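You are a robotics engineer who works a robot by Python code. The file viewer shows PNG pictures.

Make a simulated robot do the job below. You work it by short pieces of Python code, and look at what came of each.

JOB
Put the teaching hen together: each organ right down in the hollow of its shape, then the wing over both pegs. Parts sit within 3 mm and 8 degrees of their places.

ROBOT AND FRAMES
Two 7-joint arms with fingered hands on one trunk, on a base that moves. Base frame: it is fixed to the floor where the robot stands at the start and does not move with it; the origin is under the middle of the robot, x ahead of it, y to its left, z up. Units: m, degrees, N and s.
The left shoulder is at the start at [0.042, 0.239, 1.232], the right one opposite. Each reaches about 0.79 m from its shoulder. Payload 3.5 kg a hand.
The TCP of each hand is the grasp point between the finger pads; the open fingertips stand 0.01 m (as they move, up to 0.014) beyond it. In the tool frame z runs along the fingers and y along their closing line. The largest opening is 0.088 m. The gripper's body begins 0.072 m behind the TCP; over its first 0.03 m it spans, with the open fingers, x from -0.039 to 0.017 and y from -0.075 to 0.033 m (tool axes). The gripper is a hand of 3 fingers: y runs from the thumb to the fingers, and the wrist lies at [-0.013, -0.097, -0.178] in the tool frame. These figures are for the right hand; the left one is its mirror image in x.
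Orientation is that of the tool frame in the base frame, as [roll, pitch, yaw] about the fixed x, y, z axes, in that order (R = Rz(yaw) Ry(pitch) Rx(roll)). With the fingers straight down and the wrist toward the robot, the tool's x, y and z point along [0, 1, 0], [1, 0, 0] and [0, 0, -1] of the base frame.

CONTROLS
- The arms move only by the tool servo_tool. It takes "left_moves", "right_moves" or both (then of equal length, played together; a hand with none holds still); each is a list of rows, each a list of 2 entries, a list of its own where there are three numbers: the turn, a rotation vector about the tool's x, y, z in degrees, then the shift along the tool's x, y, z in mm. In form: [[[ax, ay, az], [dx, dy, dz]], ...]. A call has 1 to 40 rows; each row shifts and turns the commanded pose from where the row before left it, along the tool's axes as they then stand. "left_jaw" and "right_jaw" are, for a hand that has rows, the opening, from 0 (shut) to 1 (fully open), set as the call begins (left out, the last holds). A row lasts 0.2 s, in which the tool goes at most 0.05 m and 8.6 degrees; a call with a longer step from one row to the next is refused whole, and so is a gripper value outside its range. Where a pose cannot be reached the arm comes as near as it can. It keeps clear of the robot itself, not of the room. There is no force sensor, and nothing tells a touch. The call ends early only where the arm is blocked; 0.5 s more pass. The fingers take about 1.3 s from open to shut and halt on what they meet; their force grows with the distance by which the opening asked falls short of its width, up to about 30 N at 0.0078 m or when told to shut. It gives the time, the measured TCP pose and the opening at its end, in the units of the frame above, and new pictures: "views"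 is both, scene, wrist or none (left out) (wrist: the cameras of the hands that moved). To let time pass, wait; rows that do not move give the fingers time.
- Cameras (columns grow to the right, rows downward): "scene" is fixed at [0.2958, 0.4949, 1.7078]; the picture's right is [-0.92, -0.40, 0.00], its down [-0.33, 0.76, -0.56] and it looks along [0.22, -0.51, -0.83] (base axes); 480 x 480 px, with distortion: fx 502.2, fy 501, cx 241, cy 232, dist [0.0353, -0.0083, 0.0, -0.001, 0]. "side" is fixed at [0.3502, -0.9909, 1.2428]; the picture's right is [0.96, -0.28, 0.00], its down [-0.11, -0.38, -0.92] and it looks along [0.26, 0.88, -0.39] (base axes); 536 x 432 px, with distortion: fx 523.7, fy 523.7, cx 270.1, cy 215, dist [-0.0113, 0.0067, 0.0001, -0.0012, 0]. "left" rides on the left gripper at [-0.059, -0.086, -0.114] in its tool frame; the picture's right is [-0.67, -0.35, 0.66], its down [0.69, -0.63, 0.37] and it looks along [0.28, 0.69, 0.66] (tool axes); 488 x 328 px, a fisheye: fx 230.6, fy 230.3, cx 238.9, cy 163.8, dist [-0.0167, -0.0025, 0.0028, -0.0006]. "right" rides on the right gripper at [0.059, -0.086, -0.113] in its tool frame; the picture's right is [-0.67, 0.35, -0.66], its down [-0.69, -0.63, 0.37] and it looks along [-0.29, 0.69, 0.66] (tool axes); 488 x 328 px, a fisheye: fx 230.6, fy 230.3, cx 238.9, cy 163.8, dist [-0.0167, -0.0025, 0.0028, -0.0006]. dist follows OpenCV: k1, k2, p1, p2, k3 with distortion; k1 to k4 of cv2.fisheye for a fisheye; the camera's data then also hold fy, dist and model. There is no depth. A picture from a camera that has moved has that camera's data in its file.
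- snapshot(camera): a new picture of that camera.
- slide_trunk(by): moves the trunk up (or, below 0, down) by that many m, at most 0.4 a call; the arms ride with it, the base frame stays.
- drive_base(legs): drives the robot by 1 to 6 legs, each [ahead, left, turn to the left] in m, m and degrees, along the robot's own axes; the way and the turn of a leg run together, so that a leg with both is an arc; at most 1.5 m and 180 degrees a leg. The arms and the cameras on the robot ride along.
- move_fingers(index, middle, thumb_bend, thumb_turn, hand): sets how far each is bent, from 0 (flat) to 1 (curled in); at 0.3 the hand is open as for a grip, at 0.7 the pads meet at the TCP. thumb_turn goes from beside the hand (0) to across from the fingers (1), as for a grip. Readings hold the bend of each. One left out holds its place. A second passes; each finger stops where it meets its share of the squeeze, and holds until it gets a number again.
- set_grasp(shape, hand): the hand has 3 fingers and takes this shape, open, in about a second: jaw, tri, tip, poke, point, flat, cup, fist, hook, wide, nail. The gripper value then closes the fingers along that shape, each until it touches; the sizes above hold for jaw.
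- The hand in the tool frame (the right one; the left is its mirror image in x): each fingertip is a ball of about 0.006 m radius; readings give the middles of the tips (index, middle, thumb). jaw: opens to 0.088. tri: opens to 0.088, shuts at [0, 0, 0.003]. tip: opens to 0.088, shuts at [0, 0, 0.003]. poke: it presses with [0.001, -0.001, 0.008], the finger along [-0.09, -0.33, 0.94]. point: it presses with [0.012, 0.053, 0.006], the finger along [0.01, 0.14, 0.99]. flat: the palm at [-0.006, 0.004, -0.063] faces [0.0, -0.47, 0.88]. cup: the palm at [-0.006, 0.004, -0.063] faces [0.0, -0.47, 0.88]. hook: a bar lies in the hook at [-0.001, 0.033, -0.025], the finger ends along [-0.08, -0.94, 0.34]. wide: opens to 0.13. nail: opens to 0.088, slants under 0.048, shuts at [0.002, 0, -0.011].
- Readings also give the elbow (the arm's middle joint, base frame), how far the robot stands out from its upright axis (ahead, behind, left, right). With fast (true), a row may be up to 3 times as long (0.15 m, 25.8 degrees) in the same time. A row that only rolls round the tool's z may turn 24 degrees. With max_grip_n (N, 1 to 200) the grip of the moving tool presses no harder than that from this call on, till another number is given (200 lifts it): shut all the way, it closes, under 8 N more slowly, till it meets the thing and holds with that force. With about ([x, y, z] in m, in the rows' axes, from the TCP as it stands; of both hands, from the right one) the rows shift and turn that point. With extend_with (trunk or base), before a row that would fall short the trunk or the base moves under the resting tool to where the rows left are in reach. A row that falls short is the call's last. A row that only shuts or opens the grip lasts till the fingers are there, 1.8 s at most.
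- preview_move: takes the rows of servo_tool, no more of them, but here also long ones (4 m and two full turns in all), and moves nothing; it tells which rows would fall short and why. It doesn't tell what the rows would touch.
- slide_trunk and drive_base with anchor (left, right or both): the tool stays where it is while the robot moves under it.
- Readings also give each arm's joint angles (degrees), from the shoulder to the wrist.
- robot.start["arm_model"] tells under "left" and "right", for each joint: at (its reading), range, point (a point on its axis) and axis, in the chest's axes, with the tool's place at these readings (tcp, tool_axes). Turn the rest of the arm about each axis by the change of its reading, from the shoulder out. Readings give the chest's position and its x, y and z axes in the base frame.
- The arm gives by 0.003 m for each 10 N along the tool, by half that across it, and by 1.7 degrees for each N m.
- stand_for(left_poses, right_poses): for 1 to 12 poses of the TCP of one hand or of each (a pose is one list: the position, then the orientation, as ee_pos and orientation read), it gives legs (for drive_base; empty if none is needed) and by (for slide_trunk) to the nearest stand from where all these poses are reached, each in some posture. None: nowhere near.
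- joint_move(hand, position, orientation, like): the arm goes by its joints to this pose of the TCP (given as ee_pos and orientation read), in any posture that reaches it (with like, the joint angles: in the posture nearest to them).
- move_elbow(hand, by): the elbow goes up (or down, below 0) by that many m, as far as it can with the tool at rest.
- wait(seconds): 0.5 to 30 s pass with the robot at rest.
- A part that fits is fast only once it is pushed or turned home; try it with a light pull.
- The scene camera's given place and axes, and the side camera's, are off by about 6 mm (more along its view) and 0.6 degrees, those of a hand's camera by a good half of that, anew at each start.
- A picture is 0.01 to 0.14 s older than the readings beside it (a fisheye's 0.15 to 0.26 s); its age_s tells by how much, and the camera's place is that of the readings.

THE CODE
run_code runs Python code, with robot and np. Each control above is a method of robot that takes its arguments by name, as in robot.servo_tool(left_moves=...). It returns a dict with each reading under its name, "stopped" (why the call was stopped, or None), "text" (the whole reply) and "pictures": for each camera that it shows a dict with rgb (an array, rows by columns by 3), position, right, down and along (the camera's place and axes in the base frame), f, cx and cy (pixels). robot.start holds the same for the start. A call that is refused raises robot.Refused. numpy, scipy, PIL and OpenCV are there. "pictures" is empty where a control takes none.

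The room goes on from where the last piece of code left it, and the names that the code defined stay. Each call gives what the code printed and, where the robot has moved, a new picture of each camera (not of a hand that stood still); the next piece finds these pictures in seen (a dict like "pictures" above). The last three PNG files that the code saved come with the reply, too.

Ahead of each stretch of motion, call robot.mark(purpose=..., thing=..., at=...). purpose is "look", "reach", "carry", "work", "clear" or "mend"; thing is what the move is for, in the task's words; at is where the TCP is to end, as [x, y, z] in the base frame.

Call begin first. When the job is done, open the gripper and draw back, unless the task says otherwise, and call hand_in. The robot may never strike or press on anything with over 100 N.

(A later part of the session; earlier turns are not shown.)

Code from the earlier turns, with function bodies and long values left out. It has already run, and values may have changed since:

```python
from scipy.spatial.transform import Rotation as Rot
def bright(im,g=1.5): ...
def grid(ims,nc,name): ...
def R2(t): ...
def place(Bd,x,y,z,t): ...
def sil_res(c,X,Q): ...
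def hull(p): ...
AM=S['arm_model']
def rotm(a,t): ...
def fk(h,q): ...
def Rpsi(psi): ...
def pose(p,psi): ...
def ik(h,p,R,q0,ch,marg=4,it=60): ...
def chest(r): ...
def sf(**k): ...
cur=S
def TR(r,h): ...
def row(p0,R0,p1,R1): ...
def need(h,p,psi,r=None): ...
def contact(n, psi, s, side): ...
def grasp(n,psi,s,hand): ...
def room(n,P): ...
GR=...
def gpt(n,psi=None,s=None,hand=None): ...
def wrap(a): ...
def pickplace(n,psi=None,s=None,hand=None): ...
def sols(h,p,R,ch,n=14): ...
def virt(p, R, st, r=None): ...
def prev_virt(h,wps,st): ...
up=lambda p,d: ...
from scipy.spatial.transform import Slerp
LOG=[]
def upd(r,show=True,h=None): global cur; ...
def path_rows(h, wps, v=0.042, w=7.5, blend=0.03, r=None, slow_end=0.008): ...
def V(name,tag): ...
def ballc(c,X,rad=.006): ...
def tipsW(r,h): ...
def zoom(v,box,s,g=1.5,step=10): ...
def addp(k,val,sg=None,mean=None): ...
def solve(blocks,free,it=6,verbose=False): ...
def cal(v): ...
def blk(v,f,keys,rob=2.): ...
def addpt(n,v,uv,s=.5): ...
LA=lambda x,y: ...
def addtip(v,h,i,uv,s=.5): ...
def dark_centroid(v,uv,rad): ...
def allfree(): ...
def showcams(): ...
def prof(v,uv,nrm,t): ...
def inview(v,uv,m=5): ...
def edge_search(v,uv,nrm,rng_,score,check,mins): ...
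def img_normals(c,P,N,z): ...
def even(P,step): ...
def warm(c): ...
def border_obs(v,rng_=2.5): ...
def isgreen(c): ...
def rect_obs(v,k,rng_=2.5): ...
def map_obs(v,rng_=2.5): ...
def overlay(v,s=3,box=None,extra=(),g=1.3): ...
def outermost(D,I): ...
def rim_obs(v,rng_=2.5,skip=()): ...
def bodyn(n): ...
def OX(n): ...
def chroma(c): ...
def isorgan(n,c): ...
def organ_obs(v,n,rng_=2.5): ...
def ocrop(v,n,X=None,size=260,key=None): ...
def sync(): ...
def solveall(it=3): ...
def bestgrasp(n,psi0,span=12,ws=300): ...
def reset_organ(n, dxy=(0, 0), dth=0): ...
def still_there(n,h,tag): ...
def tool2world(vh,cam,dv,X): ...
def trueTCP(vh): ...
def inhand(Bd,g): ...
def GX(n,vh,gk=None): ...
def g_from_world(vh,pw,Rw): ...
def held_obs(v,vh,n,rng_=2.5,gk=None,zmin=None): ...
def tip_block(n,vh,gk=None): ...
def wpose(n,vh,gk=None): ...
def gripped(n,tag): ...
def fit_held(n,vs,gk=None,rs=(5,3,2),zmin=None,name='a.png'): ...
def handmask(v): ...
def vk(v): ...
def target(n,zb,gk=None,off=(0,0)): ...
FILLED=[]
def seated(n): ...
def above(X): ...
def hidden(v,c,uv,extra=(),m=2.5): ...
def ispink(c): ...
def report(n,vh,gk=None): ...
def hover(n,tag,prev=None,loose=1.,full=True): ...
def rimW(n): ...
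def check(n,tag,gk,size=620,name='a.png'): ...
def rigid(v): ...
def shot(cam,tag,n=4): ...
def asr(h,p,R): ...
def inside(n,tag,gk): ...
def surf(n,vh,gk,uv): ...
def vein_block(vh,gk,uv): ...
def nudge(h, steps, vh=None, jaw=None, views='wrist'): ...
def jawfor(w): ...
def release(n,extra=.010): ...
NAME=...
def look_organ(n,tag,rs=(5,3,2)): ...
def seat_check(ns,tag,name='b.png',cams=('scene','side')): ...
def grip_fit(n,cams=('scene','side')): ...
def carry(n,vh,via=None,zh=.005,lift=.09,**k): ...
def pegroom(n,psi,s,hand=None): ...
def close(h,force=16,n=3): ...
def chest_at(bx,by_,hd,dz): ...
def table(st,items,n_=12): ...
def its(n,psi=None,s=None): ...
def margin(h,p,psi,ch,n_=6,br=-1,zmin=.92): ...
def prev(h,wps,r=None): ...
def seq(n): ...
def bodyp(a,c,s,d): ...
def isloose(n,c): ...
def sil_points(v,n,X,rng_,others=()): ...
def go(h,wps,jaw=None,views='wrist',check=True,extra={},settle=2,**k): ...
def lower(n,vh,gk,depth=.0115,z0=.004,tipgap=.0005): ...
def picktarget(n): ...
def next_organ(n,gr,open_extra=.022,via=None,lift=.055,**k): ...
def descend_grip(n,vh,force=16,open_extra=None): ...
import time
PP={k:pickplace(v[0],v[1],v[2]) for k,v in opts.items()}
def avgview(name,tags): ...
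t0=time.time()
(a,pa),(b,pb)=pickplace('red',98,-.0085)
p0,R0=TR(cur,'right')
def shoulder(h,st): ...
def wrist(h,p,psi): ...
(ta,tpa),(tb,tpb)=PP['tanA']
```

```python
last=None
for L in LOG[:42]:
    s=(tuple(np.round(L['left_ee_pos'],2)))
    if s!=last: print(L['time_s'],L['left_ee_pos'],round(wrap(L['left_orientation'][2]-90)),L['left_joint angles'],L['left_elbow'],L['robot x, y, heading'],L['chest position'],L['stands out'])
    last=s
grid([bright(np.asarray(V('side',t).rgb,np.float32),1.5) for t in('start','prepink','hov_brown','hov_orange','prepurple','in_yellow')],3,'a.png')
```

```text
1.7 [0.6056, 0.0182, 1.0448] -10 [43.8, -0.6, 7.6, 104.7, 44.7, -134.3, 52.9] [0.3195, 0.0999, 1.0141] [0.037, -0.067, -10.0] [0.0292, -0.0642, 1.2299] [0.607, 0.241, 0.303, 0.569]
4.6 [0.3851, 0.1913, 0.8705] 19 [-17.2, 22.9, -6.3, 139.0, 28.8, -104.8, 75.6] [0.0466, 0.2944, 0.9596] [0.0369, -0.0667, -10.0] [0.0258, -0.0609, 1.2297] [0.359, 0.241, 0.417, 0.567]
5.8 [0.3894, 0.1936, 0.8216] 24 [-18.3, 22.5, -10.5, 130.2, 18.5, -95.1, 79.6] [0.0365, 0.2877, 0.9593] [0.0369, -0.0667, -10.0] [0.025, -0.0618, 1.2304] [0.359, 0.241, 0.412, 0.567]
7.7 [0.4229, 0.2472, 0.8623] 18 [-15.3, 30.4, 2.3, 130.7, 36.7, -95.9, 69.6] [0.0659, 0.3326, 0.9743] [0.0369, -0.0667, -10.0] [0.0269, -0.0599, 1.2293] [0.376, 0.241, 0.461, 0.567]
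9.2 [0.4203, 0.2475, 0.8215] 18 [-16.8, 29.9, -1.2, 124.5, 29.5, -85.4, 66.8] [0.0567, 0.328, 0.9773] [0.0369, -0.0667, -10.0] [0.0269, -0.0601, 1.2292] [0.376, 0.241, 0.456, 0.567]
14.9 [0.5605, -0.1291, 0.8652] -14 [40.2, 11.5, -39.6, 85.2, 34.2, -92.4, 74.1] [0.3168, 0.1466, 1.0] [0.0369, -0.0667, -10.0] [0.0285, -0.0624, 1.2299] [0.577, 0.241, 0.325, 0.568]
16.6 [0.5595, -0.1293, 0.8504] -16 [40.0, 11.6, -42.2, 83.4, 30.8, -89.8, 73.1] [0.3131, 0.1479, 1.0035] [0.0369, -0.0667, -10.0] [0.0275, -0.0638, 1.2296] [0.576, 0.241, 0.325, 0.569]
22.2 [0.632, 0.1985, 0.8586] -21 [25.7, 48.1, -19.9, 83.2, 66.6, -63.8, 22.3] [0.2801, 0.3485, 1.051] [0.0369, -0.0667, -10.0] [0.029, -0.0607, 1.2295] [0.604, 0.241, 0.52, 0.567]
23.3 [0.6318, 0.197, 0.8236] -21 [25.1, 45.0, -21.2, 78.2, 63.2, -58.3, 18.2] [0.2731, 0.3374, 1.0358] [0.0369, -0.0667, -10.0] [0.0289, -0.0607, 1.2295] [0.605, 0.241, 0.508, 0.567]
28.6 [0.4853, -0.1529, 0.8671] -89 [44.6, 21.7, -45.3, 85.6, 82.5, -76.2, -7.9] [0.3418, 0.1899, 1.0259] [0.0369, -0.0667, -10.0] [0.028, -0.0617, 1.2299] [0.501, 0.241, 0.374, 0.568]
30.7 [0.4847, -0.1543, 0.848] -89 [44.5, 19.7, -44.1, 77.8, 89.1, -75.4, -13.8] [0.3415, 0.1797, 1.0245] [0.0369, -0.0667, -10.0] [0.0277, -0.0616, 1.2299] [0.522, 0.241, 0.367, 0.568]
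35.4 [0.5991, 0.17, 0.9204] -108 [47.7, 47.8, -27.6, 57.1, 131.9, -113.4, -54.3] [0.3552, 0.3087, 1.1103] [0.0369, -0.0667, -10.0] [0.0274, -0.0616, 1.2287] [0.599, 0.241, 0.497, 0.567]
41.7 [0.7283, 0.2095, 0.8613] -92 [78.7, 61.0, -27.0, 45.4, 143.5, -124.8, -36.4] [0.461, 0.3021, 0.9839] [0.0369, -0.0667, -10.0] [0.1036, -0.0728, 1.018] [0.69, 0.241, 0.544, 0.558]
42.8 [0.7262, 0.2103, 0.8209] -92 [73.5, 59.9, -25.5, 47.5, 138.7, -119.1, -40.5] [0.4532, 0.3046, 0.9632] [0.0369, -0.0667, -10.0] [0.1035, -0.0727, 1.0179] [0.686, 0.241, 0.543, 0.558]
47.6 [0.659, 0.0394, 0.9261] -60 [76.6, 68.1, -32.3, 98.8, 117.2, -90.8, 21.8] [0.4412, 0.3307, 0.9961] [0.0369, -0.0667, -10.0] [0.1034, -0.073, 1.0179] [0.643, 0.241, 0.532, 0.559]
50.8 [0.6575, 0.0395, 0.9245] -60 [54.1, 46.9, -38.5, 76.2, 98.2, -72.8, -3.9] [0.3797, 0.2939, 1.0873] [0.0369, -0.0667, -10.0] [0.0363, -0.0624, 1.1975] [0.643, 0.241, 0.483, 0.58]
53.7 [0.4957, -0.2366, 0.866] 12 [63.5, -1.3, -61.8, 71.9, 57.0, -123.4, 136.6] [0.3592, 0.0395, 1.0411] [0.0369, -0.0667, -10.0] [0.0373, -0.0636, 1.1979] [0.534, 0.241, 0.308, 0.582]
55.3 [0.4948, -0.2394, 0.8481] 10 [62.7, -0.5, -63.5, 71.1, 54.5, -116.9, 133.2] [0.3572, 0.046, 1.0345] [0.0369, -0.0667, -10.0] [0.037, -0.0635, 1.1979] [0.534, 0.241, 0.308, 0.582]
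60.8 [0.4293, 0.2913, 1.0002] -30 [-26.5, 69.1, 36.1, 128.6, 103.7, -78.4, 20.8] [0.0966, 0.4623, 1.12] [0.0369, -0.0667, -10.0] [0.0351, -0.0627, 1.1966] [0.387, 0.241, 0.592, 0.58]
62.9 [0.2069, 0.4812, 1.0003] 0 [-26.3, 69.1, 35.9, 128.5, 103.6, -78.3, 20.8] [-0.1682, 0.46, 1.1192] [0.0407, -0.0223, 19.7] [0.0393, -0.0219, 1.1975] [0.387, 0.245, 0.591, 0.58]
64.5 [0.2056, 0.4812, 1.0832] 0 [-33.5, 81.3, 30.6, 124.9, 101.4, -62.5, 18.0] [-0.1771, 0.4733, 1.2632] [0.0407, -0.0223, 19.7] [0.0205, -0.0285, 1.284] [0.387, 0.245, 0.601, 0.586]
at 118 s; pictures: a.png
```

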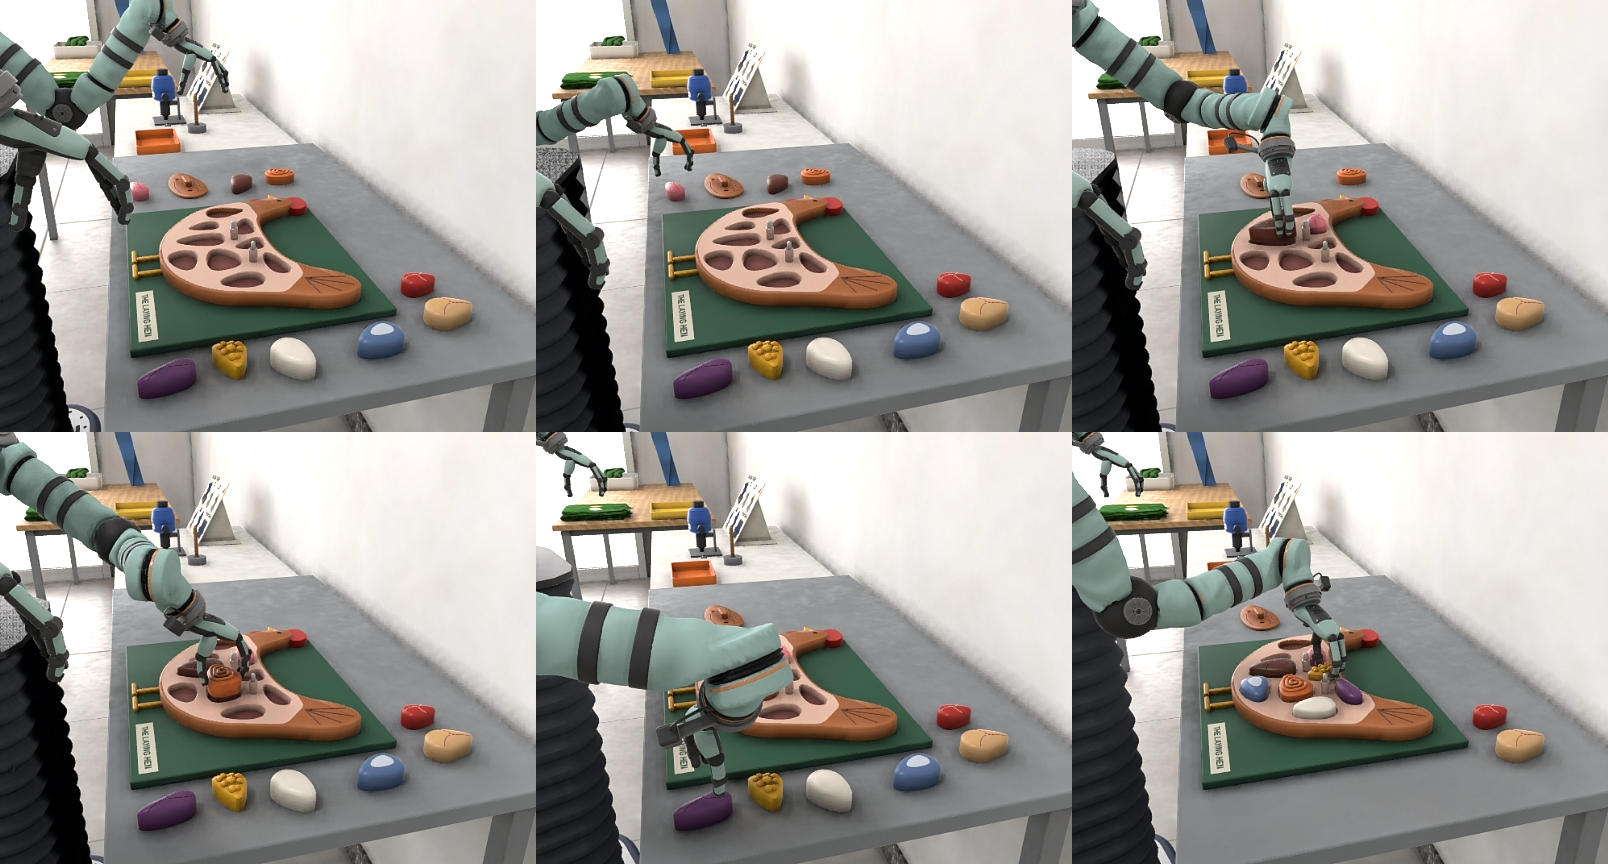

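```python
def simpath(h,q,wps,ch,start,k0=0.,qr=None,verbose=False):
    q=np.array(q,float); p0,R0=start; out=[]
    for p,R in wps:
        R=Rpsi(R) if np.isscalar(R) else R; p=np.array(p,float)
        n=int(max(np.linalg.norm(p-p0)/.02,np.degrees(Rot.from_matrix(R0.T@R).magnitude())/4,1))+1
        sl=Slerp([0,1],Rot.from_matrix([R0,R]))
        for t in np.linspace(0,1,n+1)[1:]:
            if k0: q=q+k0*(qr-q)
            q,e=ik(h,p0+(p-p0)*t,sl(t).as_matrix(),q,ch,it=30)
            out.append((q.copy(),e,ch[0]+ch[1]@fk(h,q)[2][3]))
        p0,R0=p,R
    return out
def at(t): return min(LOG,key=lambda L:abs(L['time_s']-t))
pairs=[('right',64.5,68.3),('right',71.3,75.3),('right',78.4,80.7),('right',83.9,89.6),('right',92.4,95.6),('right',98.6,102.9),('right',105.8,108.3),('right',111.5,116.0),('left',9.2,14.9),('left',23.3,28.6),('left',42.8,47.6),('left',50.8,53.7)]
for h,t0_,t1_ in pairs:
    A,B=at(t0_),at(t1_); s=TR(A,h); e=TR(B,h)
    o=simpath(h,A[h+'_joint angles'],[(up(s[0],.07),s[1]),(up(e[0],.05),e[1]),e],chest(B),s)
    print(h,t1_,'sim',o[-1][0].round().astype(int).tolist(),o[-1][2].round(3),'real',np.round(B[h+'_joint angles']).astype(int).tolist(),B[h+'_elbow'])
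```

```text
right 68.3 sim [-20, 51, 22, 77, 130, -117, -77] [ 0.151 -0.489  1.111] real [-22, 54, 18, 78, 131, -112, -79] [0.1512, -0.4988, 1.1223]
right 75.3 sim [-2, 35, 4, 99, 48, -70, 31] [ 0.21  -0.397  1.036] real [-2, 35, 4, 99, 48, -70, 32] [0.212, -0.3975, 1.0348]
right 80.7 sim [-15, 47, 22, 80, 89, -62, -23] [ 0.169 -0.468  1.089] real [-16, 48, 20, 81, 90, -61, -22] [0.1688, -0.4742, 1.0937]
right 89.6 sim [15, -1, 25, 94, 2, -129, 128] [ 0.229 -0.208  0.995] real [14, 0, 24, 95, 4, -131, 130] [0.2277, -0.2137, 0.9949]
right 95.6 sim [28, 36, 15, 48, 15, -89, 101] [ 0.348 -0.343  1.087] real [28, 36, 16, 50, 15, -90, 101] [0.3473, -0.3434, 1.0849]
right 102.9 sim [-19, 29, -10, 127, 25, -81, 60] [ 0.106 -0.398  1.027] real [-19, 30, -11, 127, 25, -81, 61] [0.104, -0.4044, 1.0278]
right 108.3 sim [-34, 54, 13, 99, 75, -42, 1] [ 0.103 -0.507  1.142] real [-36, 61, 8, 100, 74, -35, 5] [0.1157, -0.5202, 1.1673]
right 116.0 sim [18, 2, 4, 87, 9, -128, 128] [ 0.253 -0.206  1.004] real [18, 4, 3, 88, 12, -130, 131] [0.2546, -0.216, 1.0039]
left 14.9 sim [37, 7, -34, 84, 29, -92, 68] [0.3   0.133 0.991] real [40, 12, -40, 85, 34, -92, 74] [0.3168, 0.1466, 1.0]
left 28.6 sim [44, 21, -45, 85, 82, -77, -9] [0.341 0.187 1.027] real [45, 22, -45, 86, 82, -76, -8] [0.3418, 0.1899, 1.0259]
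left 47.6 sim [77, 67, -33, 98, 117, -91, 22] [0.446 0.329 0.994] real [77, 68, -32, 99, 117, -91, 22] [0.4412, 0.3307, 0.9961]
left 53.7 sim [67, 0, -67, 71, 62, -120, 139] [0.368 0.039 1.056] real [64, -1, -62, 72, 57, -123, 137] [0.3592, 0.0395, 1.0411]
at 118 s; pictures: none, as the robot has not moved
```

```python
import linecache,re
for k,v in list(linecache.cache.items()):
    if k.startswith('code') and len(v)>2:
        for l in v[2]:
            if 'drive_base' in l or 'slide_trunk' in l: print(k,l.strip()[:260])
def rel2w(st0,st1,p,psi):
    # where a hand riding with the base ends up
    d=R2(np.radians(-st0[2]))@(np.array(p[:2])-st0[:2]); return np.r_[np.array(st1[:2])+R2(np.radians(st1[2]))@d,p[2]],psi+st1[2]-st0[2]
def rep(o,tag,h='right'):
    rg=np.array(AM[h]['range']); m=[np.minimum(q-rg[:,0],rg[:,1]-q).min() for q,e,el in o]; i=int(np.argmin([el[2] for q,e,el in o]))
    print('  %-12s err %.4f minmarg %d lowest elbow'%(tag,max(e for q,e,el in o),min(m)),o[i][2].round(3),'end q',o[-1][0].round().astype(int).tolist(),o[-1][2].round(3)); return o[-1][0]
S0=(.0407,-.0223,19.7)
def simall(S1,dz,zc=.93,vias=((.66,-.27),)):
    print(S1,dz)
    P1,ps1=rel2w(S1,S0,(.72,-.37,.90+.05-dz),-88); s=TR(cur,'right')
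    q=rep(simpath('right',cur['right_joint angles'],[(up(s[0],.07),s[1]),(P1,ps1)],chest(cur),s),'lift')
    for d in np.linspace(.05,dz,10): q,e=ik('right',[.72,-.37,.90+d-dz],Rpsi(-88),q,chest_at(*S1,d))
    ch=chest_at(*S1,dz); s=(np.array([.72,-.37,.9]),Rpsi(-88))
    q=rep(simpath('right',q,[(up(a,.04),pa),(a,pa)],ch,s),'red pick')
    q=rep(simpath('right',q,[(up(a,.09),pa)]+[((*v,zc),0) for v in vias]+[(up(b,.065),pb),(b,pb)],ch,(a,Rpsi(pa))),'red place')
    q=rep(simpath('right',q,[(up(b,.08),pb),(up(ta,.09),tpa),(ta,tpa)],ch,(b,Rpsi(pb))),'tan pick')
    q=rep(simpath('right',q,[(up(ta,.09),tpa),(up(tb,.065),tpb),(tb,tpb)],ch,(ta,Rpsi(tpa))),'tan place')
for S1,dz in[((.035,-.27,30),-.12),((.035,-.27,30),-.135),((.035,-.31,30),-.12),((.035,-.31,25),-.14)]:
    simall(S1,dz); simall(S1,dz,.96,((.70,-.22),))
```

```text
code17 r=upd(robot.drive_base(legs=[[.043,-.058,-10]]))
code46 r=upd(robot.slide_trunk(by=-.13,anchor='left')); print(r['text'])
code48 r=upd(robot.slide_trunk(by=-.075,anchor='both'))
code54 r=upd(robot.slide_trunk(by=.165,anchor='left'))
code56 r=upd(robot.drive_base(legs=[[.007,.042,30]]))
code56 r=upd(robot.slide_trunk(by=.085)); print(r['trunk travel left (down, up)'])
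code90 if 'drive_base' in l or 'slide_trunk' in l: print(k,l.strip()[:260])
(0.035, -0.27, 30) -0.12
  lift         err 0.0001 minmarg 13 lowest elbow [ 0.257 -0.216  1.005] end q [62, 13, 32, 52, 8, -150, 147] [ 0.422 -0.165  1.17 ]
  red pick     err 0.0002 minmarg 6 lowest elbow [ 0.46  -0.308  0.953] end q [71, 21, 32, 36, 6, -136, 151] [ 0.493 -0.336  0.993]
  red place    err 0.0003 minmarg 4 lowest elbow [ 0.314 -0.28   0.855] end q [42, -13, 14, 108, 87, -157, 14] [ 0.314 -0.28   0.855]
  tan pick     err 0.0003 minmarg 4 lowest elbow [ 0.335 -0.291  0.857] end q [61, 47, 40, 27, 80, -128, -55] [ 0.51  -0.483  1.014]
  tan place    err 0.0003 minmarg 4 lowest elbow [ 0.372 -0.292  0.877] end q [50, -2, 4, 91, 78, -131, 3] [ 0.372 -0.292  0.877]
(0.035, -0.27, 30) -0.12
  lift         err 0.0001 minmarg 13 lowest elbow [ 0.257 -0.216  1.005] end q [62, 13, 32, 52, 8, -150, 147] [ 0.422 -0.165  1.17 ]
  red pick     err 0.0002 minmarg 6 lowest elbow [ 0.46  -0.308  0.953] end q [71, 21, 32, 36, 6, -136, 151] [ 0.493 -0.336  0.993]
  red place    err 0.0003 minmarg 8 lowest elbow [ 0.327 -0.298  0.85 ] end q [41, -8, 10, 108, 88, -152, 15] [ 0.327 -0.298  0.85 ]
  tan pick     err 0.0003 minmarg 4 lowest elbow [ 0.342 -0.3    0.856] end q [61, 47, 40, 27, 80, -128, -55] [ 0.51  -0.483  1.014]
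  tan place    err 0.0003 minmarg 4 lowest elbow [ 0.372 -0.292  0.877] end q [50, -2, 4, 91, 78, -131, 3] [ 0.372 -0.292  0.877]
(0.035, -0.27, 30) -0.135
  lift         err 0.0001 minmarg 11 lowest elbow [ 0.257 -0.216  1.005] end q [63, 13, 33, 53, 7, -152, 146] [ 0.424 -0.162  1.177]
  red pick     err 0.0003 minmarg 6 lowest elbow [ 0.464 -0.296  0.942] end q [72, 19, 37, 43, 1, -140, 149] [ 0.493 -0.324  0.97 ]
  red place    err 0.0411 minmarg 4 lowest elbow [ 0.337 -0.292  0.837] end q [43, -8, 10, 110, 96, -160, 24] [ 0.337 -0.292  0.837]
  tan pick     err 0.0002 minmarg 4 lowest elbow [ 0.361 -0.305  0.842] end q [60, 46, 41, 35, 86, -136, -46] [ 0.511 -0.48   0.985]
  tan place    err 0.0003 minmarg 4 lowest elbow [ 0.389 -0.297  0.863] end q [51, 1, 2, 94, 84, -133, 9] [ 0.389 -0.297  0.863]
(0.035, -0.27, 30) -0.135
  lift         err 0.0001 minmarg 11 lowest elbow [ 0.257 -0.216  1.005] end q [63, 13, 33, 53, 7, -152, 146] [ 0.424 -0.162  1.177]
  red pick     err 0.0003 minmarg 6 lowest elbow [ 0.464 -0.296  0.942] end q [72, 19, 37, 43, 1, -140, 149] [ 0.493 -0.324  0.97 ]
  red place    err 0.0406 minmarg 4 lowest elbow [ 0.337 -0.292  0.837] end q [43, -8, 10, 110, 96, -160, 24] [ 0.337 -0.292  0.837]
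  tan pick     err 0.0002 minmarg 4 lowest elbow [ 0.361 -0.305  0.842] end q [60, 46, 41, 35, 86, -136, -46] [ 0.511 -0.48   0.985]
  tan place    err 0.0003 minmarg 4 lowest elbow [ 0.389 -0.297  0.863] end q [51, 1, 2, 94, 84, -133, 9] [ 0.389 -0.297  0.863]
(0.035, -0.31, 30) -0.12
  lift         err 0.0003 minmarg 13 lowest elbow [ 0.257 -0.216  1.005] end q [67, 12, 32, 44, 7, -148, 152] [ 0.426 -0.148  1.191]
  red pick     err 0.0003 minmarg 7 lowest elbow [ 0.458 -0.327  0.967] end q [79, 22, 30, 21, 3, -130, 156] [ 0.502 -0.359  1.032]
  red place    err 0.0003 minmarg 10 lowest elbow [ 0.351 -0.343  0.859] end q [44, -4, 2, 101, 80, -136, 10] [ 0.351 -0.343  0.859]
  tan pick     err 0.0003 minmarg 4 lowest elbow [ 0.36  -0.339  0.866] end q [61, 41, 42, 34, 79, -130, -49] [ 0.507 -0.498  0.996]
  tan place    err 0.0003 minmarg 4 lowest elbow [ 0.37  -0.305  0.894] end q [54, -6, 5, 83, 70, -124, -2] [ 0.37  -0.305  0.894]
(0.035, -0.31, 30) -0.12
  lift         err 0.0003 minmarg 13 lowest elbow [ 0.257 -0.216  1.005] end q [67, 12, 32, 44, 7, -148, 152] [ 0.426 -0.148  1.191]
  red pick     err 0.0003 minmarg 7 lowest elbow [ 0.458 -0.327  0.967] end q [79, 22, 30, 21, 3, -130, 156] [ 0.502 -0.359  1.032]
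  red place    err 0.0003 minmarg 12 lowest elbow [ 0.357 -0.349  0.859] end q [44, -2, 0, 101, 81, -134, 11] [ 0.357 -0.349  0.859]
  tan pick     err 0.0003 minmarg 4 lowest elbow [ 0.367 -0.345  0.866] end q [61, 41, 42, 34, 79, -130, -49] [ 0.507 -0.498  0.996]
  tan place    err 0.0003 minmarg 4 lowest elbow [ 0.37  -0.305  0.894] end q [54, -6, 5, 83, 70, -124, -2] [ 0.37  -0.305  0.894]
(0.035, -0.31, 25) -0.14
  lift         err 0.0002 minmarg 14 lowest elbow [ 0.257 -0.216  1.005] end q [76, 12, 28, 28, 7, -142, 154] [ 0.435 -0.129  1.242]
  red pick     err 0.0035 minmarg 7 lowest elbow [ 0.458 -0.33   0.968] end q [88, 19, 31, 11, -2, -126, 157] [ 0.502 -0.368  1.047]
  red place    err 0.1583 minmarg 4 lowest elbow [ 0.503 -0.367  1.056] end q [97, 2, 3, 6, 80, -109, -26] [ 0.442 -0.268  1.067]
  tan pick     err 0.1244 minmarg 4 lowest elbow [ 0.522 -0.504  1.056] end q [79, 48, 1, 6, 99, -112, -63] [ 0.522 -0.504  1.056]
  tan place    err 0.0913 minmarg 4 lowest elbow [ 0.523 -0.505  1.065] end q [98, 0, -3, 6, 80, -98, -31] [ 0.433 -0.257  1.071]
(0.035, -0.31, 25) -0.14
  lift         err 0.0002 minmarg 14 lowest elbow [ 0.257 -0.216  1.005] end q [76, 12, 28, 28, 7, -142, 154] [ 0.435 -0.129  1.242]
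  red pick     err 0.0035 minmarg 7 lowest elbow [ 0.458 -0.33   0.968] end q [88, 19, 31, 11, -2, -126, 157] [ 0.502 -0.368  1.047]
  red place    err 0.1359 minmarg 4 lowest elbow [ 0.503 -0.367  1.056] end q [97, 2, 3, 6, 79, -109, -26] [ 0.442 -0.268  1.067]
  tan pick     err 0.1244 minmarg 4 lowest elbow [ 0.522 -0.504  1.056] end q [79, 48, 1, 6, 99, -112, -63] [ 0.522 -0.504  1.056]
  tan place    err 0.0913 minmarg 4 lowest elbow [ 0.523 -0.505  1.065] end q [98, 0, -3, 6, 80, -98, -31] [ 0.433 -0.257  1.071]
at 118 s; pictures: none, as the robot has not moved
```

```python
def rep2(o,tag,h='right'):
    rg=np.array(AM[h]['range']); m=[np.minimum(q-rg[:,0],rg[:,1]-q).min() for q,e,el in o]; i=int(np.argmin([el[2] for q,e,el in o]))
    print('  %s e%.3f m%d low%s'%(tag,max(e for q,e,el in o),min(m),o[i][2].round(2).tolist()),end=''); return o[-1][0]
def simred(S1,dz,via,show=False):
    P1,ps1=rel2w(S1,S0,(.70,-.36,.90+.05-dz),-88); s=TR(cur,'right')
    o=simpath('right',cur['right_joint angles'],[(up(s[0],.07),s[1]),(P1,ps1)],chest(cur),s); q=o[-1][0]
    for d in np.linspace(.05,dz,10): q,e=ik('right',[.70,-.36,.90+d-dz],Rpsi(-88),q,chest_at(*S1,d))
    ch=chest_at(*S1,dz); s=(np.array([.70,-.36,.9]),Rpsi(-88)); print(S1,dz,end='')
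    q=rep2(simpath('right',q,[(up(a,.04),pa),(a,pa)],ch,s),'pick')
    o=simpath('right',q,[(up(a,.09),pa)]+via+[(up(b,.065),pb),(b,pb)],ch,(a,Rpsi(pa))); q=rep2(o,'place'); print('',q.round().astype(int).tolist(),o[-1][2].round(2))
    if show: print([tuple(el.round(2).tolist()) for _,_,el in o[::4]])
    return q
for S1,dz in[(S0,-.11),(S0,-.125)]:
    for via in([((.64,-.24,.93),0)],[((.70,-.36,.95),0),((.60,-.25,.95),80)],[((.72,-.2,.95),0)],[((.74,-.42,.93),10),((.62,-.3,.93),90)],[((.64,-.24,1.0),0)]):
        q=simred(S1,dz,via,show=dz==-.11)
```

```text
(0.0407, -0.0223, 19.7) -0.11  pick e0.000 m17 low[0.44, -0.24, 0.94]  place e0.000 m6 low[0.32, -0.27, 0.84] [25, 19, 13, 119, 131, -158, 20] [ 0.32 -0.27  0.84]
[(0.49, -0.25, 1.03), (0.49, -0.25, 1.04), (0.46, -0.25, 0.97), (0.44, -0.26, 0.94), (0.42, -0.26, 0.91), (0.4, -0.27, 0.9), (0.38, -0.28, 0.89), (0.37, -0.28, 0.88), (0.36, -0.28, 0.87), (0.36, -0.29, 0.87), (0.35, -0.3, 0.87), (0.35, -0.31, 0.87), (0.36, -0.31, 0.88), (0.37, -0.31, 0.88), (0.33, -0.28, 0.85)]
(0.0407, -0.0223, 19.7) -0.11  pick e0.000 m17 low[0.44, -0.24, 0.94]  place e0.000 m21 low[0.33, -0.31, 0.86] [23, 28, 8, 119, 121, -138, 8] [ 0.33 -0.31  0.86]
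[(0.49, -0.25, 1.03), (0.49, -0.25, 1.04), (0.47, -0.26, 0.99), (0.45, -0.29, 0.96), (0.43, -0.31, 0.95), (0.41, -0.33, 0.94), (0.4, -0.35, 0.94), (0.39, -0.37, 0.94), (0.38, -0.37, 0.93), (0.37, -0.38, 0.93), (0.37, -0.38, 0.93), (0.37, -0.39, 0.94), (0.37, -0.4, 0.95), (0.37, -0.39, 0.94), (0.37, -0.36, 0.92), (0.36, -0.33, 0.89)]
(0.0407, -0.0223, 19.7) -0.11  pick e0.000 m17 low[0.44, -0.24, 0.94]  place e0.000 m17 low[0.32, -0.29, 0.85] [24, 24, 10, 119, 125, -146, 13] [ 0.32 -0.29  0.85]
[(0.49, -0.25, 1.03), (0.49, -0.25, 1.04), (0.47, -0.25, 0.99), (0.45, -0.25, 0.96), (0.44, -0.26, 0.94), (0.43, -0.27, 0.93), (0.43, -0.27, 0.93), (0.43, -0.28, 0.93), (0.41, -0.28, 0.91), (0.39, -0.29, 0.9), (0.38, -0.3, 0.89), (0.38, -0.31, 0.89), (0.37, -0.32, 0.89), (0.37, -0.32, 0.89), (0.34, -0.3, 0.86)]
(0.0407, -0.0223, 19.7) -0.11  pick e0.000 m17 low[0.44, -0.24, 0.94]  place e0.000 m21 low[0.33, -0.34, 0.88] [23, 35, 4, 119, 118, -126, 3] [ 0.33 -0.34  0.88]
[(0.49, -0.25, 1.03), (0.49, -0.25, 1.04), (0.47, -0.27, 1.0), (0.45, -0.3, 0.98), (0.43, -0.33, 0.96), (0.42, -0.36, 0.96), (0.4, -0.38, 0.96), (0.4, -0.39, 0.97), (0.39, -0.4, 0.98), (0.38, -0.4, 0.97), (0.38, -0.4, 0.97), (0.38, -0.41, 0.97), (0.38, -0.41, 0.97), (0.38, -0.42, 0.98), (0.36, -0.41, 0.96), (0.36, -0.39, 0.94), (0.37, -0.36, 0.92), (0.33, -0.34, 0.88)]
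(0.0407, -0.0223, 19.7) -0.11  pick e0.000 m17 low[0.44, -0.24, 0.94]  place e0.000 m4 low[0.42, -0.22, 0.92] [111, -19, 129, 121, -11, -141, -106] [0.37 0.04 1.11]
[(0.49, -0.25, 1.03), (0.49, -0.25, 1.04), (0.47, -0.25, 0.98), (0.45, -0.25, 0.95), (0.43, -0.25, 0.93), (0.43, -0.24, 0.92), (0.43, -0.19, 0.92), (0.43, -0.1, 0.96), (0.42, -0.05, 0.99), (0.41, -0.01, 1.04), (0.41, 0.01, 1.08), (0.4, 0.02, 1.11), (0.39, 0.03, 1.13), (0.37, 0.04, 1.13), (0.37, 0.04, 1.12)]
(0.0407, -0.0223, 19.7) -0.125  pick e0.000 m14 low[0.45, -0.24, 0.93]  place e0.000 m4 low[0.33, -0.28, 0.83] [27, 22, 14, 122, 136, -160, 26] [ 0.33 -0.28  0.83]
(0.0407, -0.0223, 19.7) -0.125  pick e0.000 m14 low[0.45, -0.24, 0.93]  place e0.000 m19 low[0.34, -0.31, 0.84] [25, 28, 10, 122, 127, -144, 15] [ 0.34 -0.31  0.84]
(0.0407, -0.0223, 19.7) -0.125  pick e0.000 m14 low[0.45, -0.24, 0.93]  place e0.000 m9 low[0.33, -0.29, 0.84] [26, 24, 12, 122, 132, -154, 22] [ 0.33 -0.29  0.84]
(0.0407, -0.0223, 19.7) -0.125  pick e0.000 m14 low[0.45, -0.24, 0.93]  place e0.000 m18 low[0.34, -0.34, 0.86] [24, 36, 5, 121, 121, -129, 7] [ 0.34 -0.34  0.86]
(0.0407, -0.0223, 19.7) -0.125  pick e0.000 m14 low[0.45, -0.24, 0.93]  place e0.000 m4 low[0.44, -0.21, 0.91] [114, -19, 128, 123, -10, -145, -103] [0.38 0.05 1.1 ]
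at 118 s; pictures: none, as the robot has not moved
```

```python
def simelbow(h,q,by,ch):
    P,R,pts,axs=fk(h,q); p=ch[0]+ch[1]@P; Rw=ch[1]@R; z0=(ch[0]+ch[1]@pts[3])[2]; rg=np.array(AM[h]['range'])
    for _ in range(200):
        P,R,pts,axs=fk(h,q); el=ch[0]+ch[1]@pts[3]
        if (el[2]-z0)*np.sign(by)>=abs(by): break
        J=np.vstack([np.cross(axs,P-pts).T,.2*axs.T]); nv=np.linalg.svd(J)[2][-1]
        dz_=(ch[1]@(fk(h,q+nv*.1)[2][3]-pts[3]))[2]; q2=q+nv*np.sign(dz_*by)*2
        if (np.minimum(q2-rg[:,0],rg[:,1]-q2)<4).any(): print('[elbow limit]',end=''); break
        q,e=ik(h,p,Rw,q2,ch)
    return q,el
def simE(S1,dz,mid,by):
    P1,ps1=rel2w(S1,S0,(.71,-.37,.90+.05-dz),-86); s=TR(cur,'right')
    o=simpath('right',cur['right_joint angles'],[(up(s[0],.07),s[1]),(P1,ps1)],chest(cur),s); q=o[-1][0]
    for d in np.linspace(.05,dz,10): q,e=ik('right',[.71,-.37,.90+d-dz],Rpsi(-86),q,chest_at(*S1,d))
    ch=chest_at(*S1,dz); s=(np.array([.71,-.37,.9]),Rpsi(-86)); print(S1,dz,mid,by)
    q=rep(simpath('right',q,[(up(a,.04),pa),(a,pa)],ch,s),'red pick')
    q=rep(simpath('right',q,[(up(a,.06),pa),mid],ch,(a,Rpsi(pa))),'lift')
    q,el=simelbow('right',q,by,ch); print('  elbow ->',q.round().astype(int).tolist(),el.round(3))
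    q=rep(simpath('right',q,[(up(b,.065),pb),(b,pb)],ch,(np.array(mid[0]),Rpsi(mid[1]))),'red place')
    q=rep(simpath('right',q,[(up(b,.08),pb),(up(ta,.09),tpa),(ta,tpa)],ch,(b,Rpsi(pb))),'tan pick')
    q=rep(simpath('right',q,[(up(ta,.09),tpa),(up(tb,.065),tpb),(tb,tpb)],ch,(ta,Rpsi(tpa))),'tan place'); return q
for S1,dz in[((.035,-.27,30),-.125),((.035,-.28,30),-.13),((.035,-.25,30),-.135)]:
    for mid,by in[(((.78,-.38,.93),-20),.10),(((.78,-.38,.93),0),.14)]:
        qT=simE(S1,dz,mid,by)
```

```text
(0.035, -0.27, 30) -0.125 ((0.78, -0.38, 0.93), -20) 0.1
  red pick     err 0.0002 minmarg 6 lowest elbow [ 0.455 -0.301  0.942] end q [71, 20, 35, 38, 3, -137, 150] [ 0.493 -0.331  0.985]
  lift         err 0.0003 minmarg 16 lowest elbow [ 0.475 -0.422  0.924] end q [52, 31, 21, 88, 41, -131, 76] [ 0.475 -0.429  0.924]
  elbow -> [51, 66, -19, 88, 76, -115, 103] [ 0.492 -0.556  1.027]
  red place    err 0.0003 minmarg 27 lowest elbow [ 0.472 -0.45   0.921] end q [49, 38, -29, 109, 94, -95, 15] [ 0.472 -0.45   0.921]
  tan pick     err 0.0003 minmarg 27 lowest elbow [ 0.48  -0.448  0.933] end q [56, 58, -4, 30, 120, -114, -55] [ 0.505 -0.517  1.018]
  tan place    err 0.0001 minmarg 30 lowest elbow [ 0.476 -0.39   0.93 ] end q [57, 30, -30, 93, 93, -95, 8] [ 0.476 -0.39   0.93 ]
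(0.035, -0.27, 30) -0.125 ((0.78, -0.38, 0.93), 0) 0.14
  red pick     err 0.0002 minmarg 6 lowest elbow [ 0.455 -0.301  0.942] end q [71, 20, 35, 38, 3, -137, 150] [ 0.493 -0.331  0.985]
  lift         err 0.0003 minmarg 16 lowest elbow [ 0.472 -0.431  0.92 ] end q [48, 36, 22, 89, 54, -124, 58] [ 0.473 -0.461  0.924]
  elbow -> [51, 78, -28, 90, 81, -89, 78] [ 0.48  -0.591  1.067]
  red place    err 0.0000 minmarg 29 lowest elbow [ 0.494 -0.466  0.961] end q [55, 47, -39, 109, 95, -82, 15] [ 0.494 -0.466  0.961]
  tan pick     err 0.0002 minmarg 24 lowest elbow [ 0.5   -0.465  0.973] end q [57, 61, -18, 30, 131, -109, -58] [ 0.505 -0.524  1.027]
  tan place    err 0.0001 minmarg 25 lowest elbow [ 0.499 -0.406  0.965] end q [62, 38, -41, 93, 96, -83, 7] [ 0.499 -0.406  0.965]
(0.035, -0.28, 30) -0.13 ((0.78, -0.38, 0.93), -20) 0.1
  red pick     err 0.0002 minmarg 6 lowest elbow [ 0.455 -0.302  0.941] end q [73, 19, 36, 39, 1, -138, 150] [ 0.493 -0.332  0.983]
  lift         err 0.0003 minmarg 16 lowest elbow [ 0.478 -0.426  0.92 ] end q [54, 29, 22, 88, 40, -133, 76] [ 0.478 -0.426  0.92 ]
  elbow -> [53, 66, -20, 88, 77, -117, 104] [ 0.497 -0.559  1.024]
  red place    err 0.0000 minmarg 28 lowest elbow [ 0.475 -0.449  0.917] end q [51, 37, -29, 108, 94, -96, 17] [ 0.475 -0.449  0.917]
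  tan pick     err 0.0002 minmarg 31 lowest elbow [ 0.483 -0.446  0.929] end q [55, 58, -2, 34, 120, -115, -51] [ 0.504 -0.529  1.007]
  tan place    err 0.0001 minmarg 32 lowest elbow [ 0.478 -0.389  0.927] end q [59, 29, -30, 92, 93, -95, 8] [ 0.478 -0.389  0.927]
(0.035, -0.28, 30) -0.13 ((0.78, -0.38, 0.93), 0) 0.14
  red pick     err 0.0002 minmarg 6 lowest elbow [ 0.455 -0.302  0.941] end q [73, 19, 36, 39, 1, -138, 150] [ 0.493 -0.332  0.983]
  lift         err 0.0003 minmarg 16 lowest elbow [ 0.474 -0.428  0.916] end q [50, 34, 23, 90, 52, -126, 58] [ 0.476 -0.457  0.919]
  elbow -> [52, 77, -28, 90, 81, -92, 79] [ 0.485 -0.595  1.061]
  red place    err 0.0000 minmarg 29 lowest elbow [ 0.497 -0.465  0.955] end q [56, 45, -39, 108, 94, -84, 16] [ 0.497 -0.465  0.955]
  tan pick     err 0.0002 minmarg 25 lowest elbow [ 0.503 -0.463  0.967] end q [56, 62, -16, 34, 130, -109, -54] [ 0.504 -0.538  1.018]
  tan place    err 0.0001 minmarg 25 lowest elbow [ 0.5   -0.405  0.961] end q [64, 36, -40, 92, 96, -84, 8] [ 0.5   -0.405  0.961]
(0.035, -0.25, 30) -0.135 ((0.78, -0.38, 0.93), -20) 0.1
  red pick     err 0.0003 minmarg 6 lowest elbow [ 0.46  -0.285  0.929] end q [70, 19, 38, 46, 1, -140, 146] [ 0.492 -0.313  0.961]
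  lift         err 0.0003 minmarg 15 lowest elbow [ 0.479 -0.404  0.914] end q [52, 31, 25, 90, 42, -134, 74] [ 0.479 -0.411  0.914]
  elbow -> [48, 69, -14, 90, 78, -116, 101] [ 0.488 -0.548  1.018]
  red place    err 0.0003 minmarg 24 lowest elbow [ 0.47  -0.443  0.906] end q [47, 40, -25, 113, 97, -99, 17] [ 0.47  -0.443  0.906]
  tan pick     err 0.0002 minmarg 27 lowest elbow [ 0.479 -0.441  0.918] end q [56, 60, 1, 30, 120, -119, -53] [ 0.506 -0.505  1.01 ]
  tan place    err 0.0001 minmarg 30 lowest elbow [ 0.477 -0.383  0.912] end q [55, 31, -26, 98, 95, -100, 10] [ 0.477 -0.383  0.912]
(0.035, -0.25, 30) -0.135 ((0.78, -0.38, 0.93), 0) 0.14
  red pick     err 0.0003 minmarg 6 lowest elbow [ 0.46  -0.285  0.929] end q [70, 19, 38, 46, 1, -140, 146] [ 0.492 -0.313  0.961]
  lift         err 0.0003 minmarg 15 lowest elbow [ 0.475 -0.406  0.909] end q [49, 36, 26, 91, 55, -127, 56] [ 0.476 -0.44   0.914]
  elbow -> [46, 79, -21, 91, 83, -91, 76] [ 0.474 -0.582  1.055]
  red place    err 0.0000 minmarg 26 lowest elbow [ 0.492 -0.461  0.945] end q [52, 48, -34, 114, 97, -86, 16] [ 0.492 -0.461  0.945]
  tan pick     err 0.0003 minmarg 23 lowest elbow [ 0.499 -0.46   0.957] end q [56, 63, -13, 30, 130, -113, -56] [ 0.506 -0.512  1.018]
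  tan place    err 0.0002 minmarg 24 lowest elbow [ 0.499 -0.402  0.947] end q [60, 40, -36, 98, 97, -88, 9] [ 0.499 -0.402  0.947]
at 118 s; pictures: none, as the robot has not moved
```

```python
GR['red']=(98.,-.0085); GR['tan']=(100.,.011)
S1=(.035,-.27,30.); DZ=-.125
P1,ps1=rel2w(S1,S0,(.745,-.375,.895+.05-DZ),-82); print(P1,ps1)
p0,R0=TR(cur,'right'); print(prev('right',[(up(p0,.07),R0),(P1,ps1)]))
release('yellow',.007)
a,pa=picktarget('red'); robot.mark(purpose='reach',thing=NAME['red'],at=[float(v) for v in a])
p0,R0=TR(cur,'right')
r=go('right',[(up(p0,.075),R0),(P1,ps1)],blend=.025,settle=0,views=None,slow_end=.02)
if r is not None:
    x,y,hd=cur['robot x, y, heading']; d=R2(np.radians(-(hd+S1[2])/2))@(np.array(S1[:2])-[x,y]); print(d)
    r=upd(robot.drive_base(legs=[[float(d[0]),float(d[1]),S1[2]-hd]]))
    for k in('scene','side'): shot(k,'standC')
    seat_check(FILLED,'standC')
```

```text
[ 0.7205 -0.2526  1.07  ] -92.3
every row is in reach
right [0.561, -0.1937, 0.8496] [178.5, 1.6, 20.5] psi -69.5 w 0.0438 q [17.9, 5.6, -0.6, 84.7, 12.7, -128.0, 132.0] elbow [0.2593, -0.2216, 1.001]
  tips [[0.0062, 0.0281, 0.0027], [-0.0086, 0.029, 0.0038], [0.0004, -0.0289, 0.0024]]
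  t 118.8 base [0.0407, -0.0223, 19.7] chest [0.0214, -0.0263, 1.2835] pitch 1.6
right [0.7194, -0.2512, 1.0684] [-180.0, 0.1, -2.2] psi -92.2 w 0.0441 q [62.6, 17.8, 26.1, 47.3, 10.4, -142.2, 139.3] elbow [0.4329, -0.1852, 1.1778]
  tips [[0.0049, 0.0285, 0.0035], [-0.0085, 0.0289, 0.0036], [0.0004, -0.0289, 0.0024]]
  t 121.2 base [0.0407, -0.0223, 19.7] chest [0.0225, -0.0263, 1.2831] pitch 1.6
  rows 9 err mm [-1.1  1.4 -1.6] deg [0.  0.1 0.1]
[-0.1093 -0.2224]
left [0.1077, 0.2577, 1.0843] [-180.0, 0.3, 100.0] psi 10.0 w 0.0613 q [-33.9, 81.2, 31.6, 125.2, 101.9, -63.0, 18.1] elbow [-0.2674, 0.181, 1.2623]
right [0.7434, -0.3735, 1.0676] [-179.8, 0.0, 8.3] psi -81.7 w 0.0441 q [62.4, 17.8, 26.0, 47.5, 10.5, -142.2, 139.2] elbow [0.4476, -0.3565, 1.1784]
  t 123.5 base [0.0357, -0.2647, 30.2] chest [0.0163, -0.2771, 1.2826] pitch 1.6
at 123 s; pictures: scene, right, left, side, b.png
```

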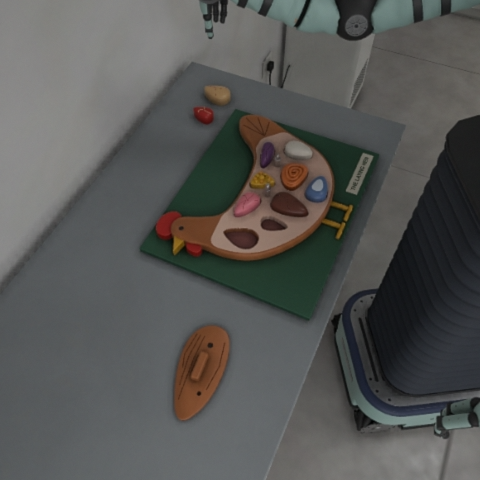

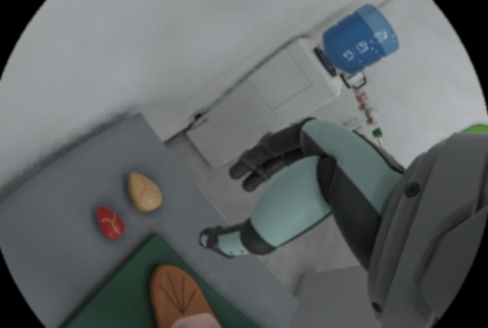

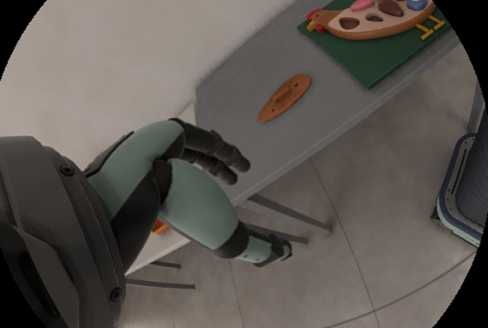

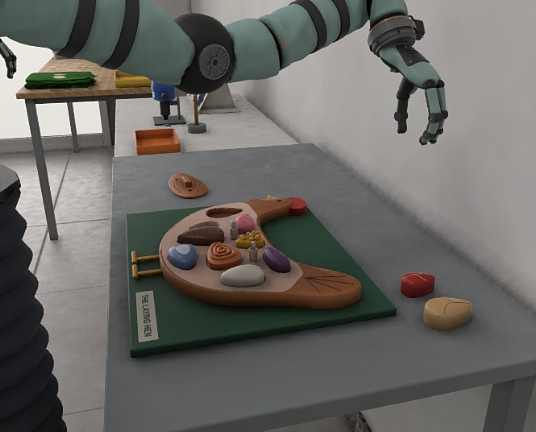

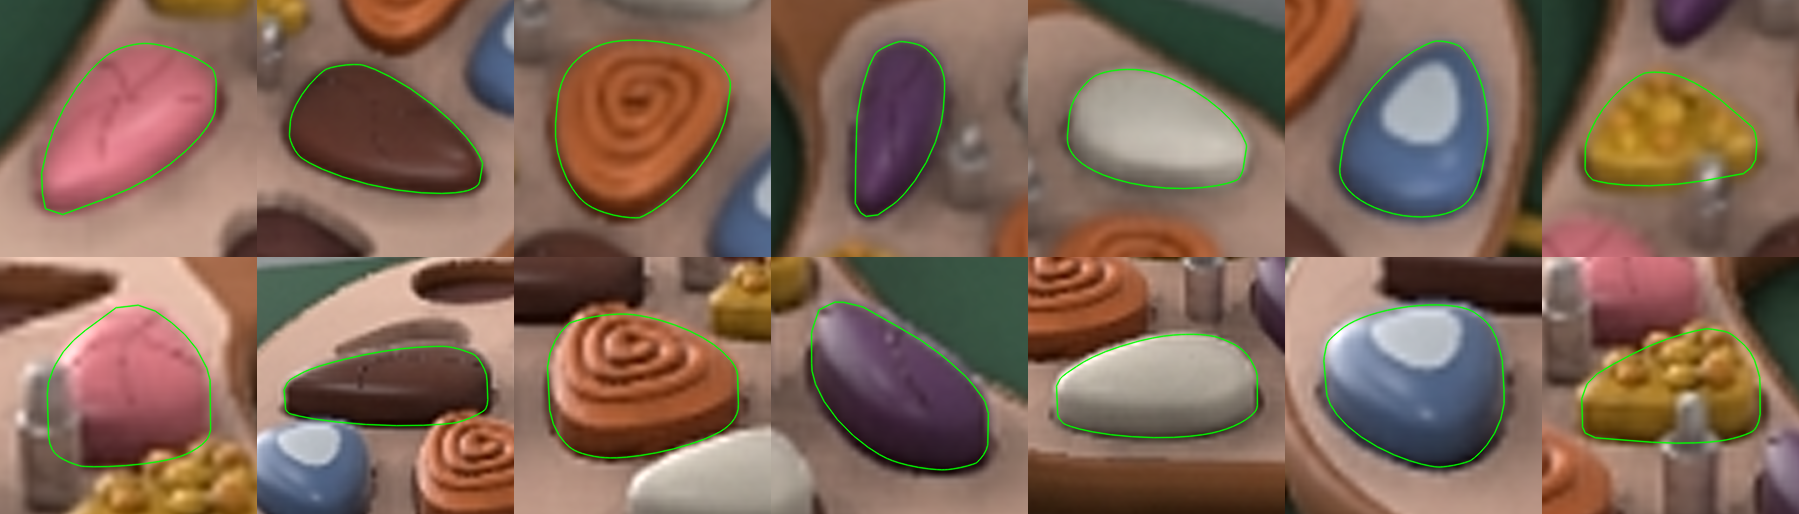

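```python
r=upd(robot.slide_trunk(by=-.175)); print(r['trunk travel left (down, up)'],r['stands out'])
if not r.get('stopped'):
    a,pa=picktarget('red'); s=TR(cur,'right')
    o=simpath('right',cur['right_joint angles'],[(up(a,.04),pa),(a,pa)],chest(cur),s); rep(o,'red pick')
    if min(el[2] for _,_,el in o)>.94:
        r=go('right',[(up(a,.04),pa)],jaw=jawfor(gpt('red')[1]+.022))
        if r is not None: vh=look_organ('red','prered')
```

```text
left [0.107, 0.2584, 0.9103] [-179.9, 0.5, 100.0] psi 10.0 w 0.0613 q [-42.9, 72.1, 50.3, 132.7, 105.2, -65.0, 15.3] elbow [-0.2678, 0.1649, 1.0799]
right [0.7421, -0.3721, 0.8954] [-179.7, -0.1, 8.4] psi -81.6 w 0.0441 q [73.2, 2.8, 55.4, 72.8, -32.3, -127.3, 107.8] elbow [0.4486, -0.2689, 0.969]
  t 126.2 base [0.0357, -0.2645, 30.2] chest [0.06, -0.2496, 1.1031] pitch 11.2
[-0.182, 0.272] [0.672, 0.26, 0.586, 0.498]
  red pick     err 0.0002 minmarg 27 lowest elbow [ 0.455 -0.269  0.979] end q [78, 14, 63, 37, -37, -121, 136] [ 0.487 -0.301  1.006]
right [0.7773, -0.3621, 0.8604] [179.9, 0.1, -4.6] psi -94.6 w 0.0542 q [80.3, 12.3, 63.8, 43.4, -37.4, -125.5, 133.0] elbow [0.4857, -0.2885, 1.0127]
  tips [[0.0065, 0.0344, 0.0027], [-0.0086, 0.0335, 0.0044], [0.0004, -0.0342, 0.0032]]
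  t 128.2 base [0.0356, -0.2645, 30.2] chest [0.0613, -0.2483, 1.1032] pitch 11.3
  rows 6 err mm [ 0.9 -1.1 -3.1] deg [-0.09  0.11  0.06]
red [ 0.7845 -0.3625] 167.2 changed [-0.3 -0.1 -0.1] view [-0.8  0.6 -0.7] [0.0221 0.0082 0.0097] 78
at 128 s; pictures: scene, right, left, side, a.png
```

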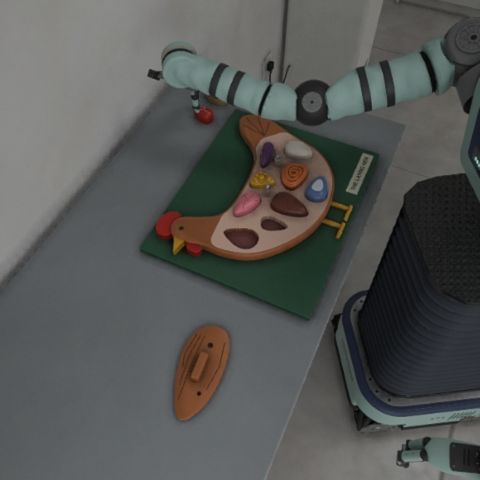

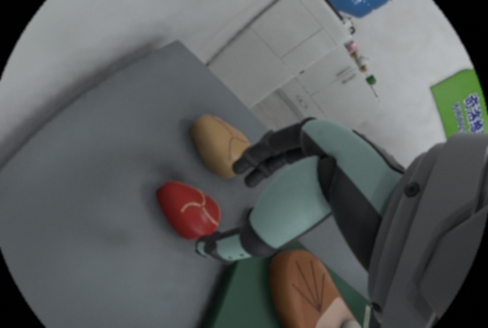

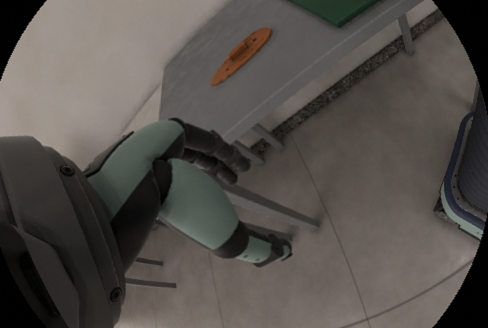

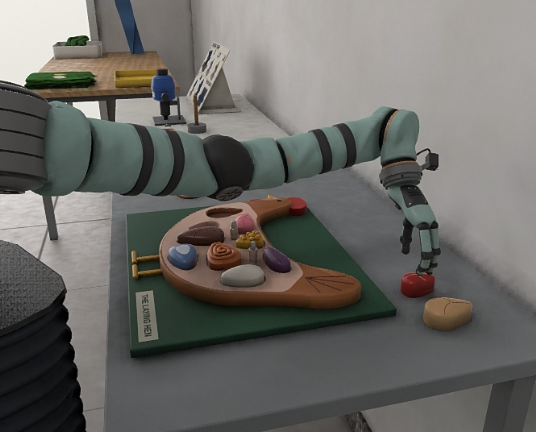

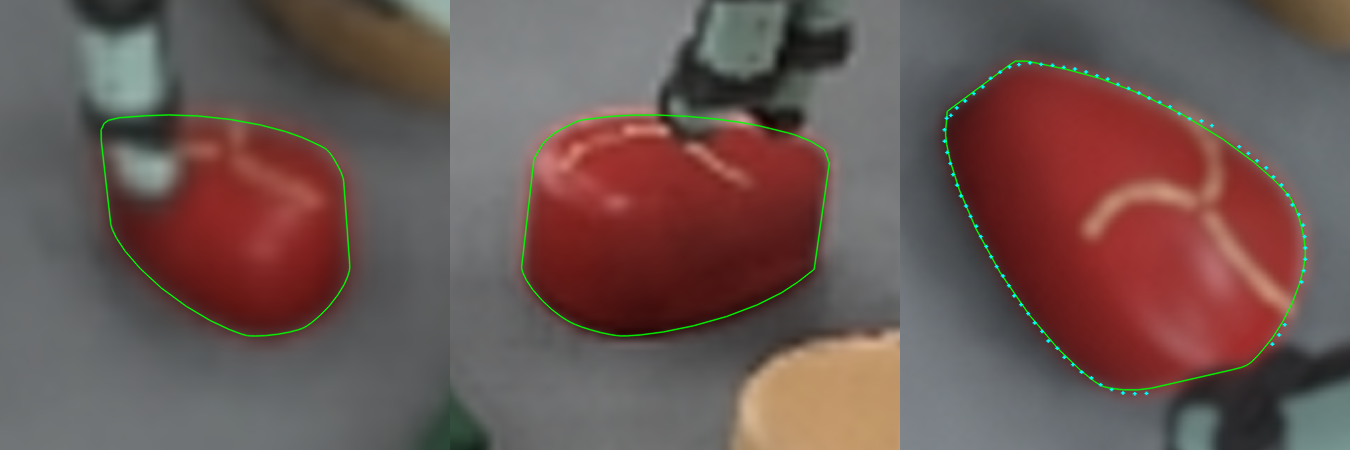

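```python
vh=descend_grip('red',vh,16)
print(vh is not None)
```

```text
true TCP [ 0.777  -0.3609  0.8602]
right [0.7773, -0.361, 0.8237] [179.8, 0.1, -5.1] psi -95.1 w 0.0542 q [78.0, 13.4, 63.9, 38.2, -37.6, -121.5, 136.0] elbow [0.4843, -0.3021, 1.0071]
  tips [[0.0065, 0.0344, 0.0027], [-0.0086, 0.0335, 0.0044], [0.0004, -0.0342, 0.0032]]
  t 129.5 base [0.0356, -0.2645, 30.2] chest [0.0613, -0.2483, 1.1032] pitch 11.3
  rows 6 err mm [1.2 0.1 0.2] deg [-0.19  0.12 -0.3 ]
in place? 77 points, median miss 0.73 px
right [0.7773, -0.3611, 0.8235] [179.8, 0.1, -5.1] psi -95.1 w 0.0287 q [78.0, 13.4, 63.9, 38.2, -37.6, -121.5, 136.0] elbow [0.4843, -0.3021, 1.0071]
  tips [[0.0063, 0.0186, 0.0038], [-0.0083, 0.0195, 0.0027], [0.0005, -0.0232, 0.0016]]
  t 131.3 base [0.0356, -0.2645, 30.2] chest [0.0614, -0.2484, 1.1032] pitch 11.3
in hand [ 6.7 -2.4 21.9] [   0.7    0.  -100.4] moved [ 1.3  0.1 -0.5] [ 0.5 -0.  -3.2] sd [0.22 0.25 0.27] [0.61 0.5  0.59] tips [-1.3  0.2] view [0.  0.2 0.3] [-0.    0.02  0.02]
True
at 131 s; pictures: scene, right, side, a.png
```

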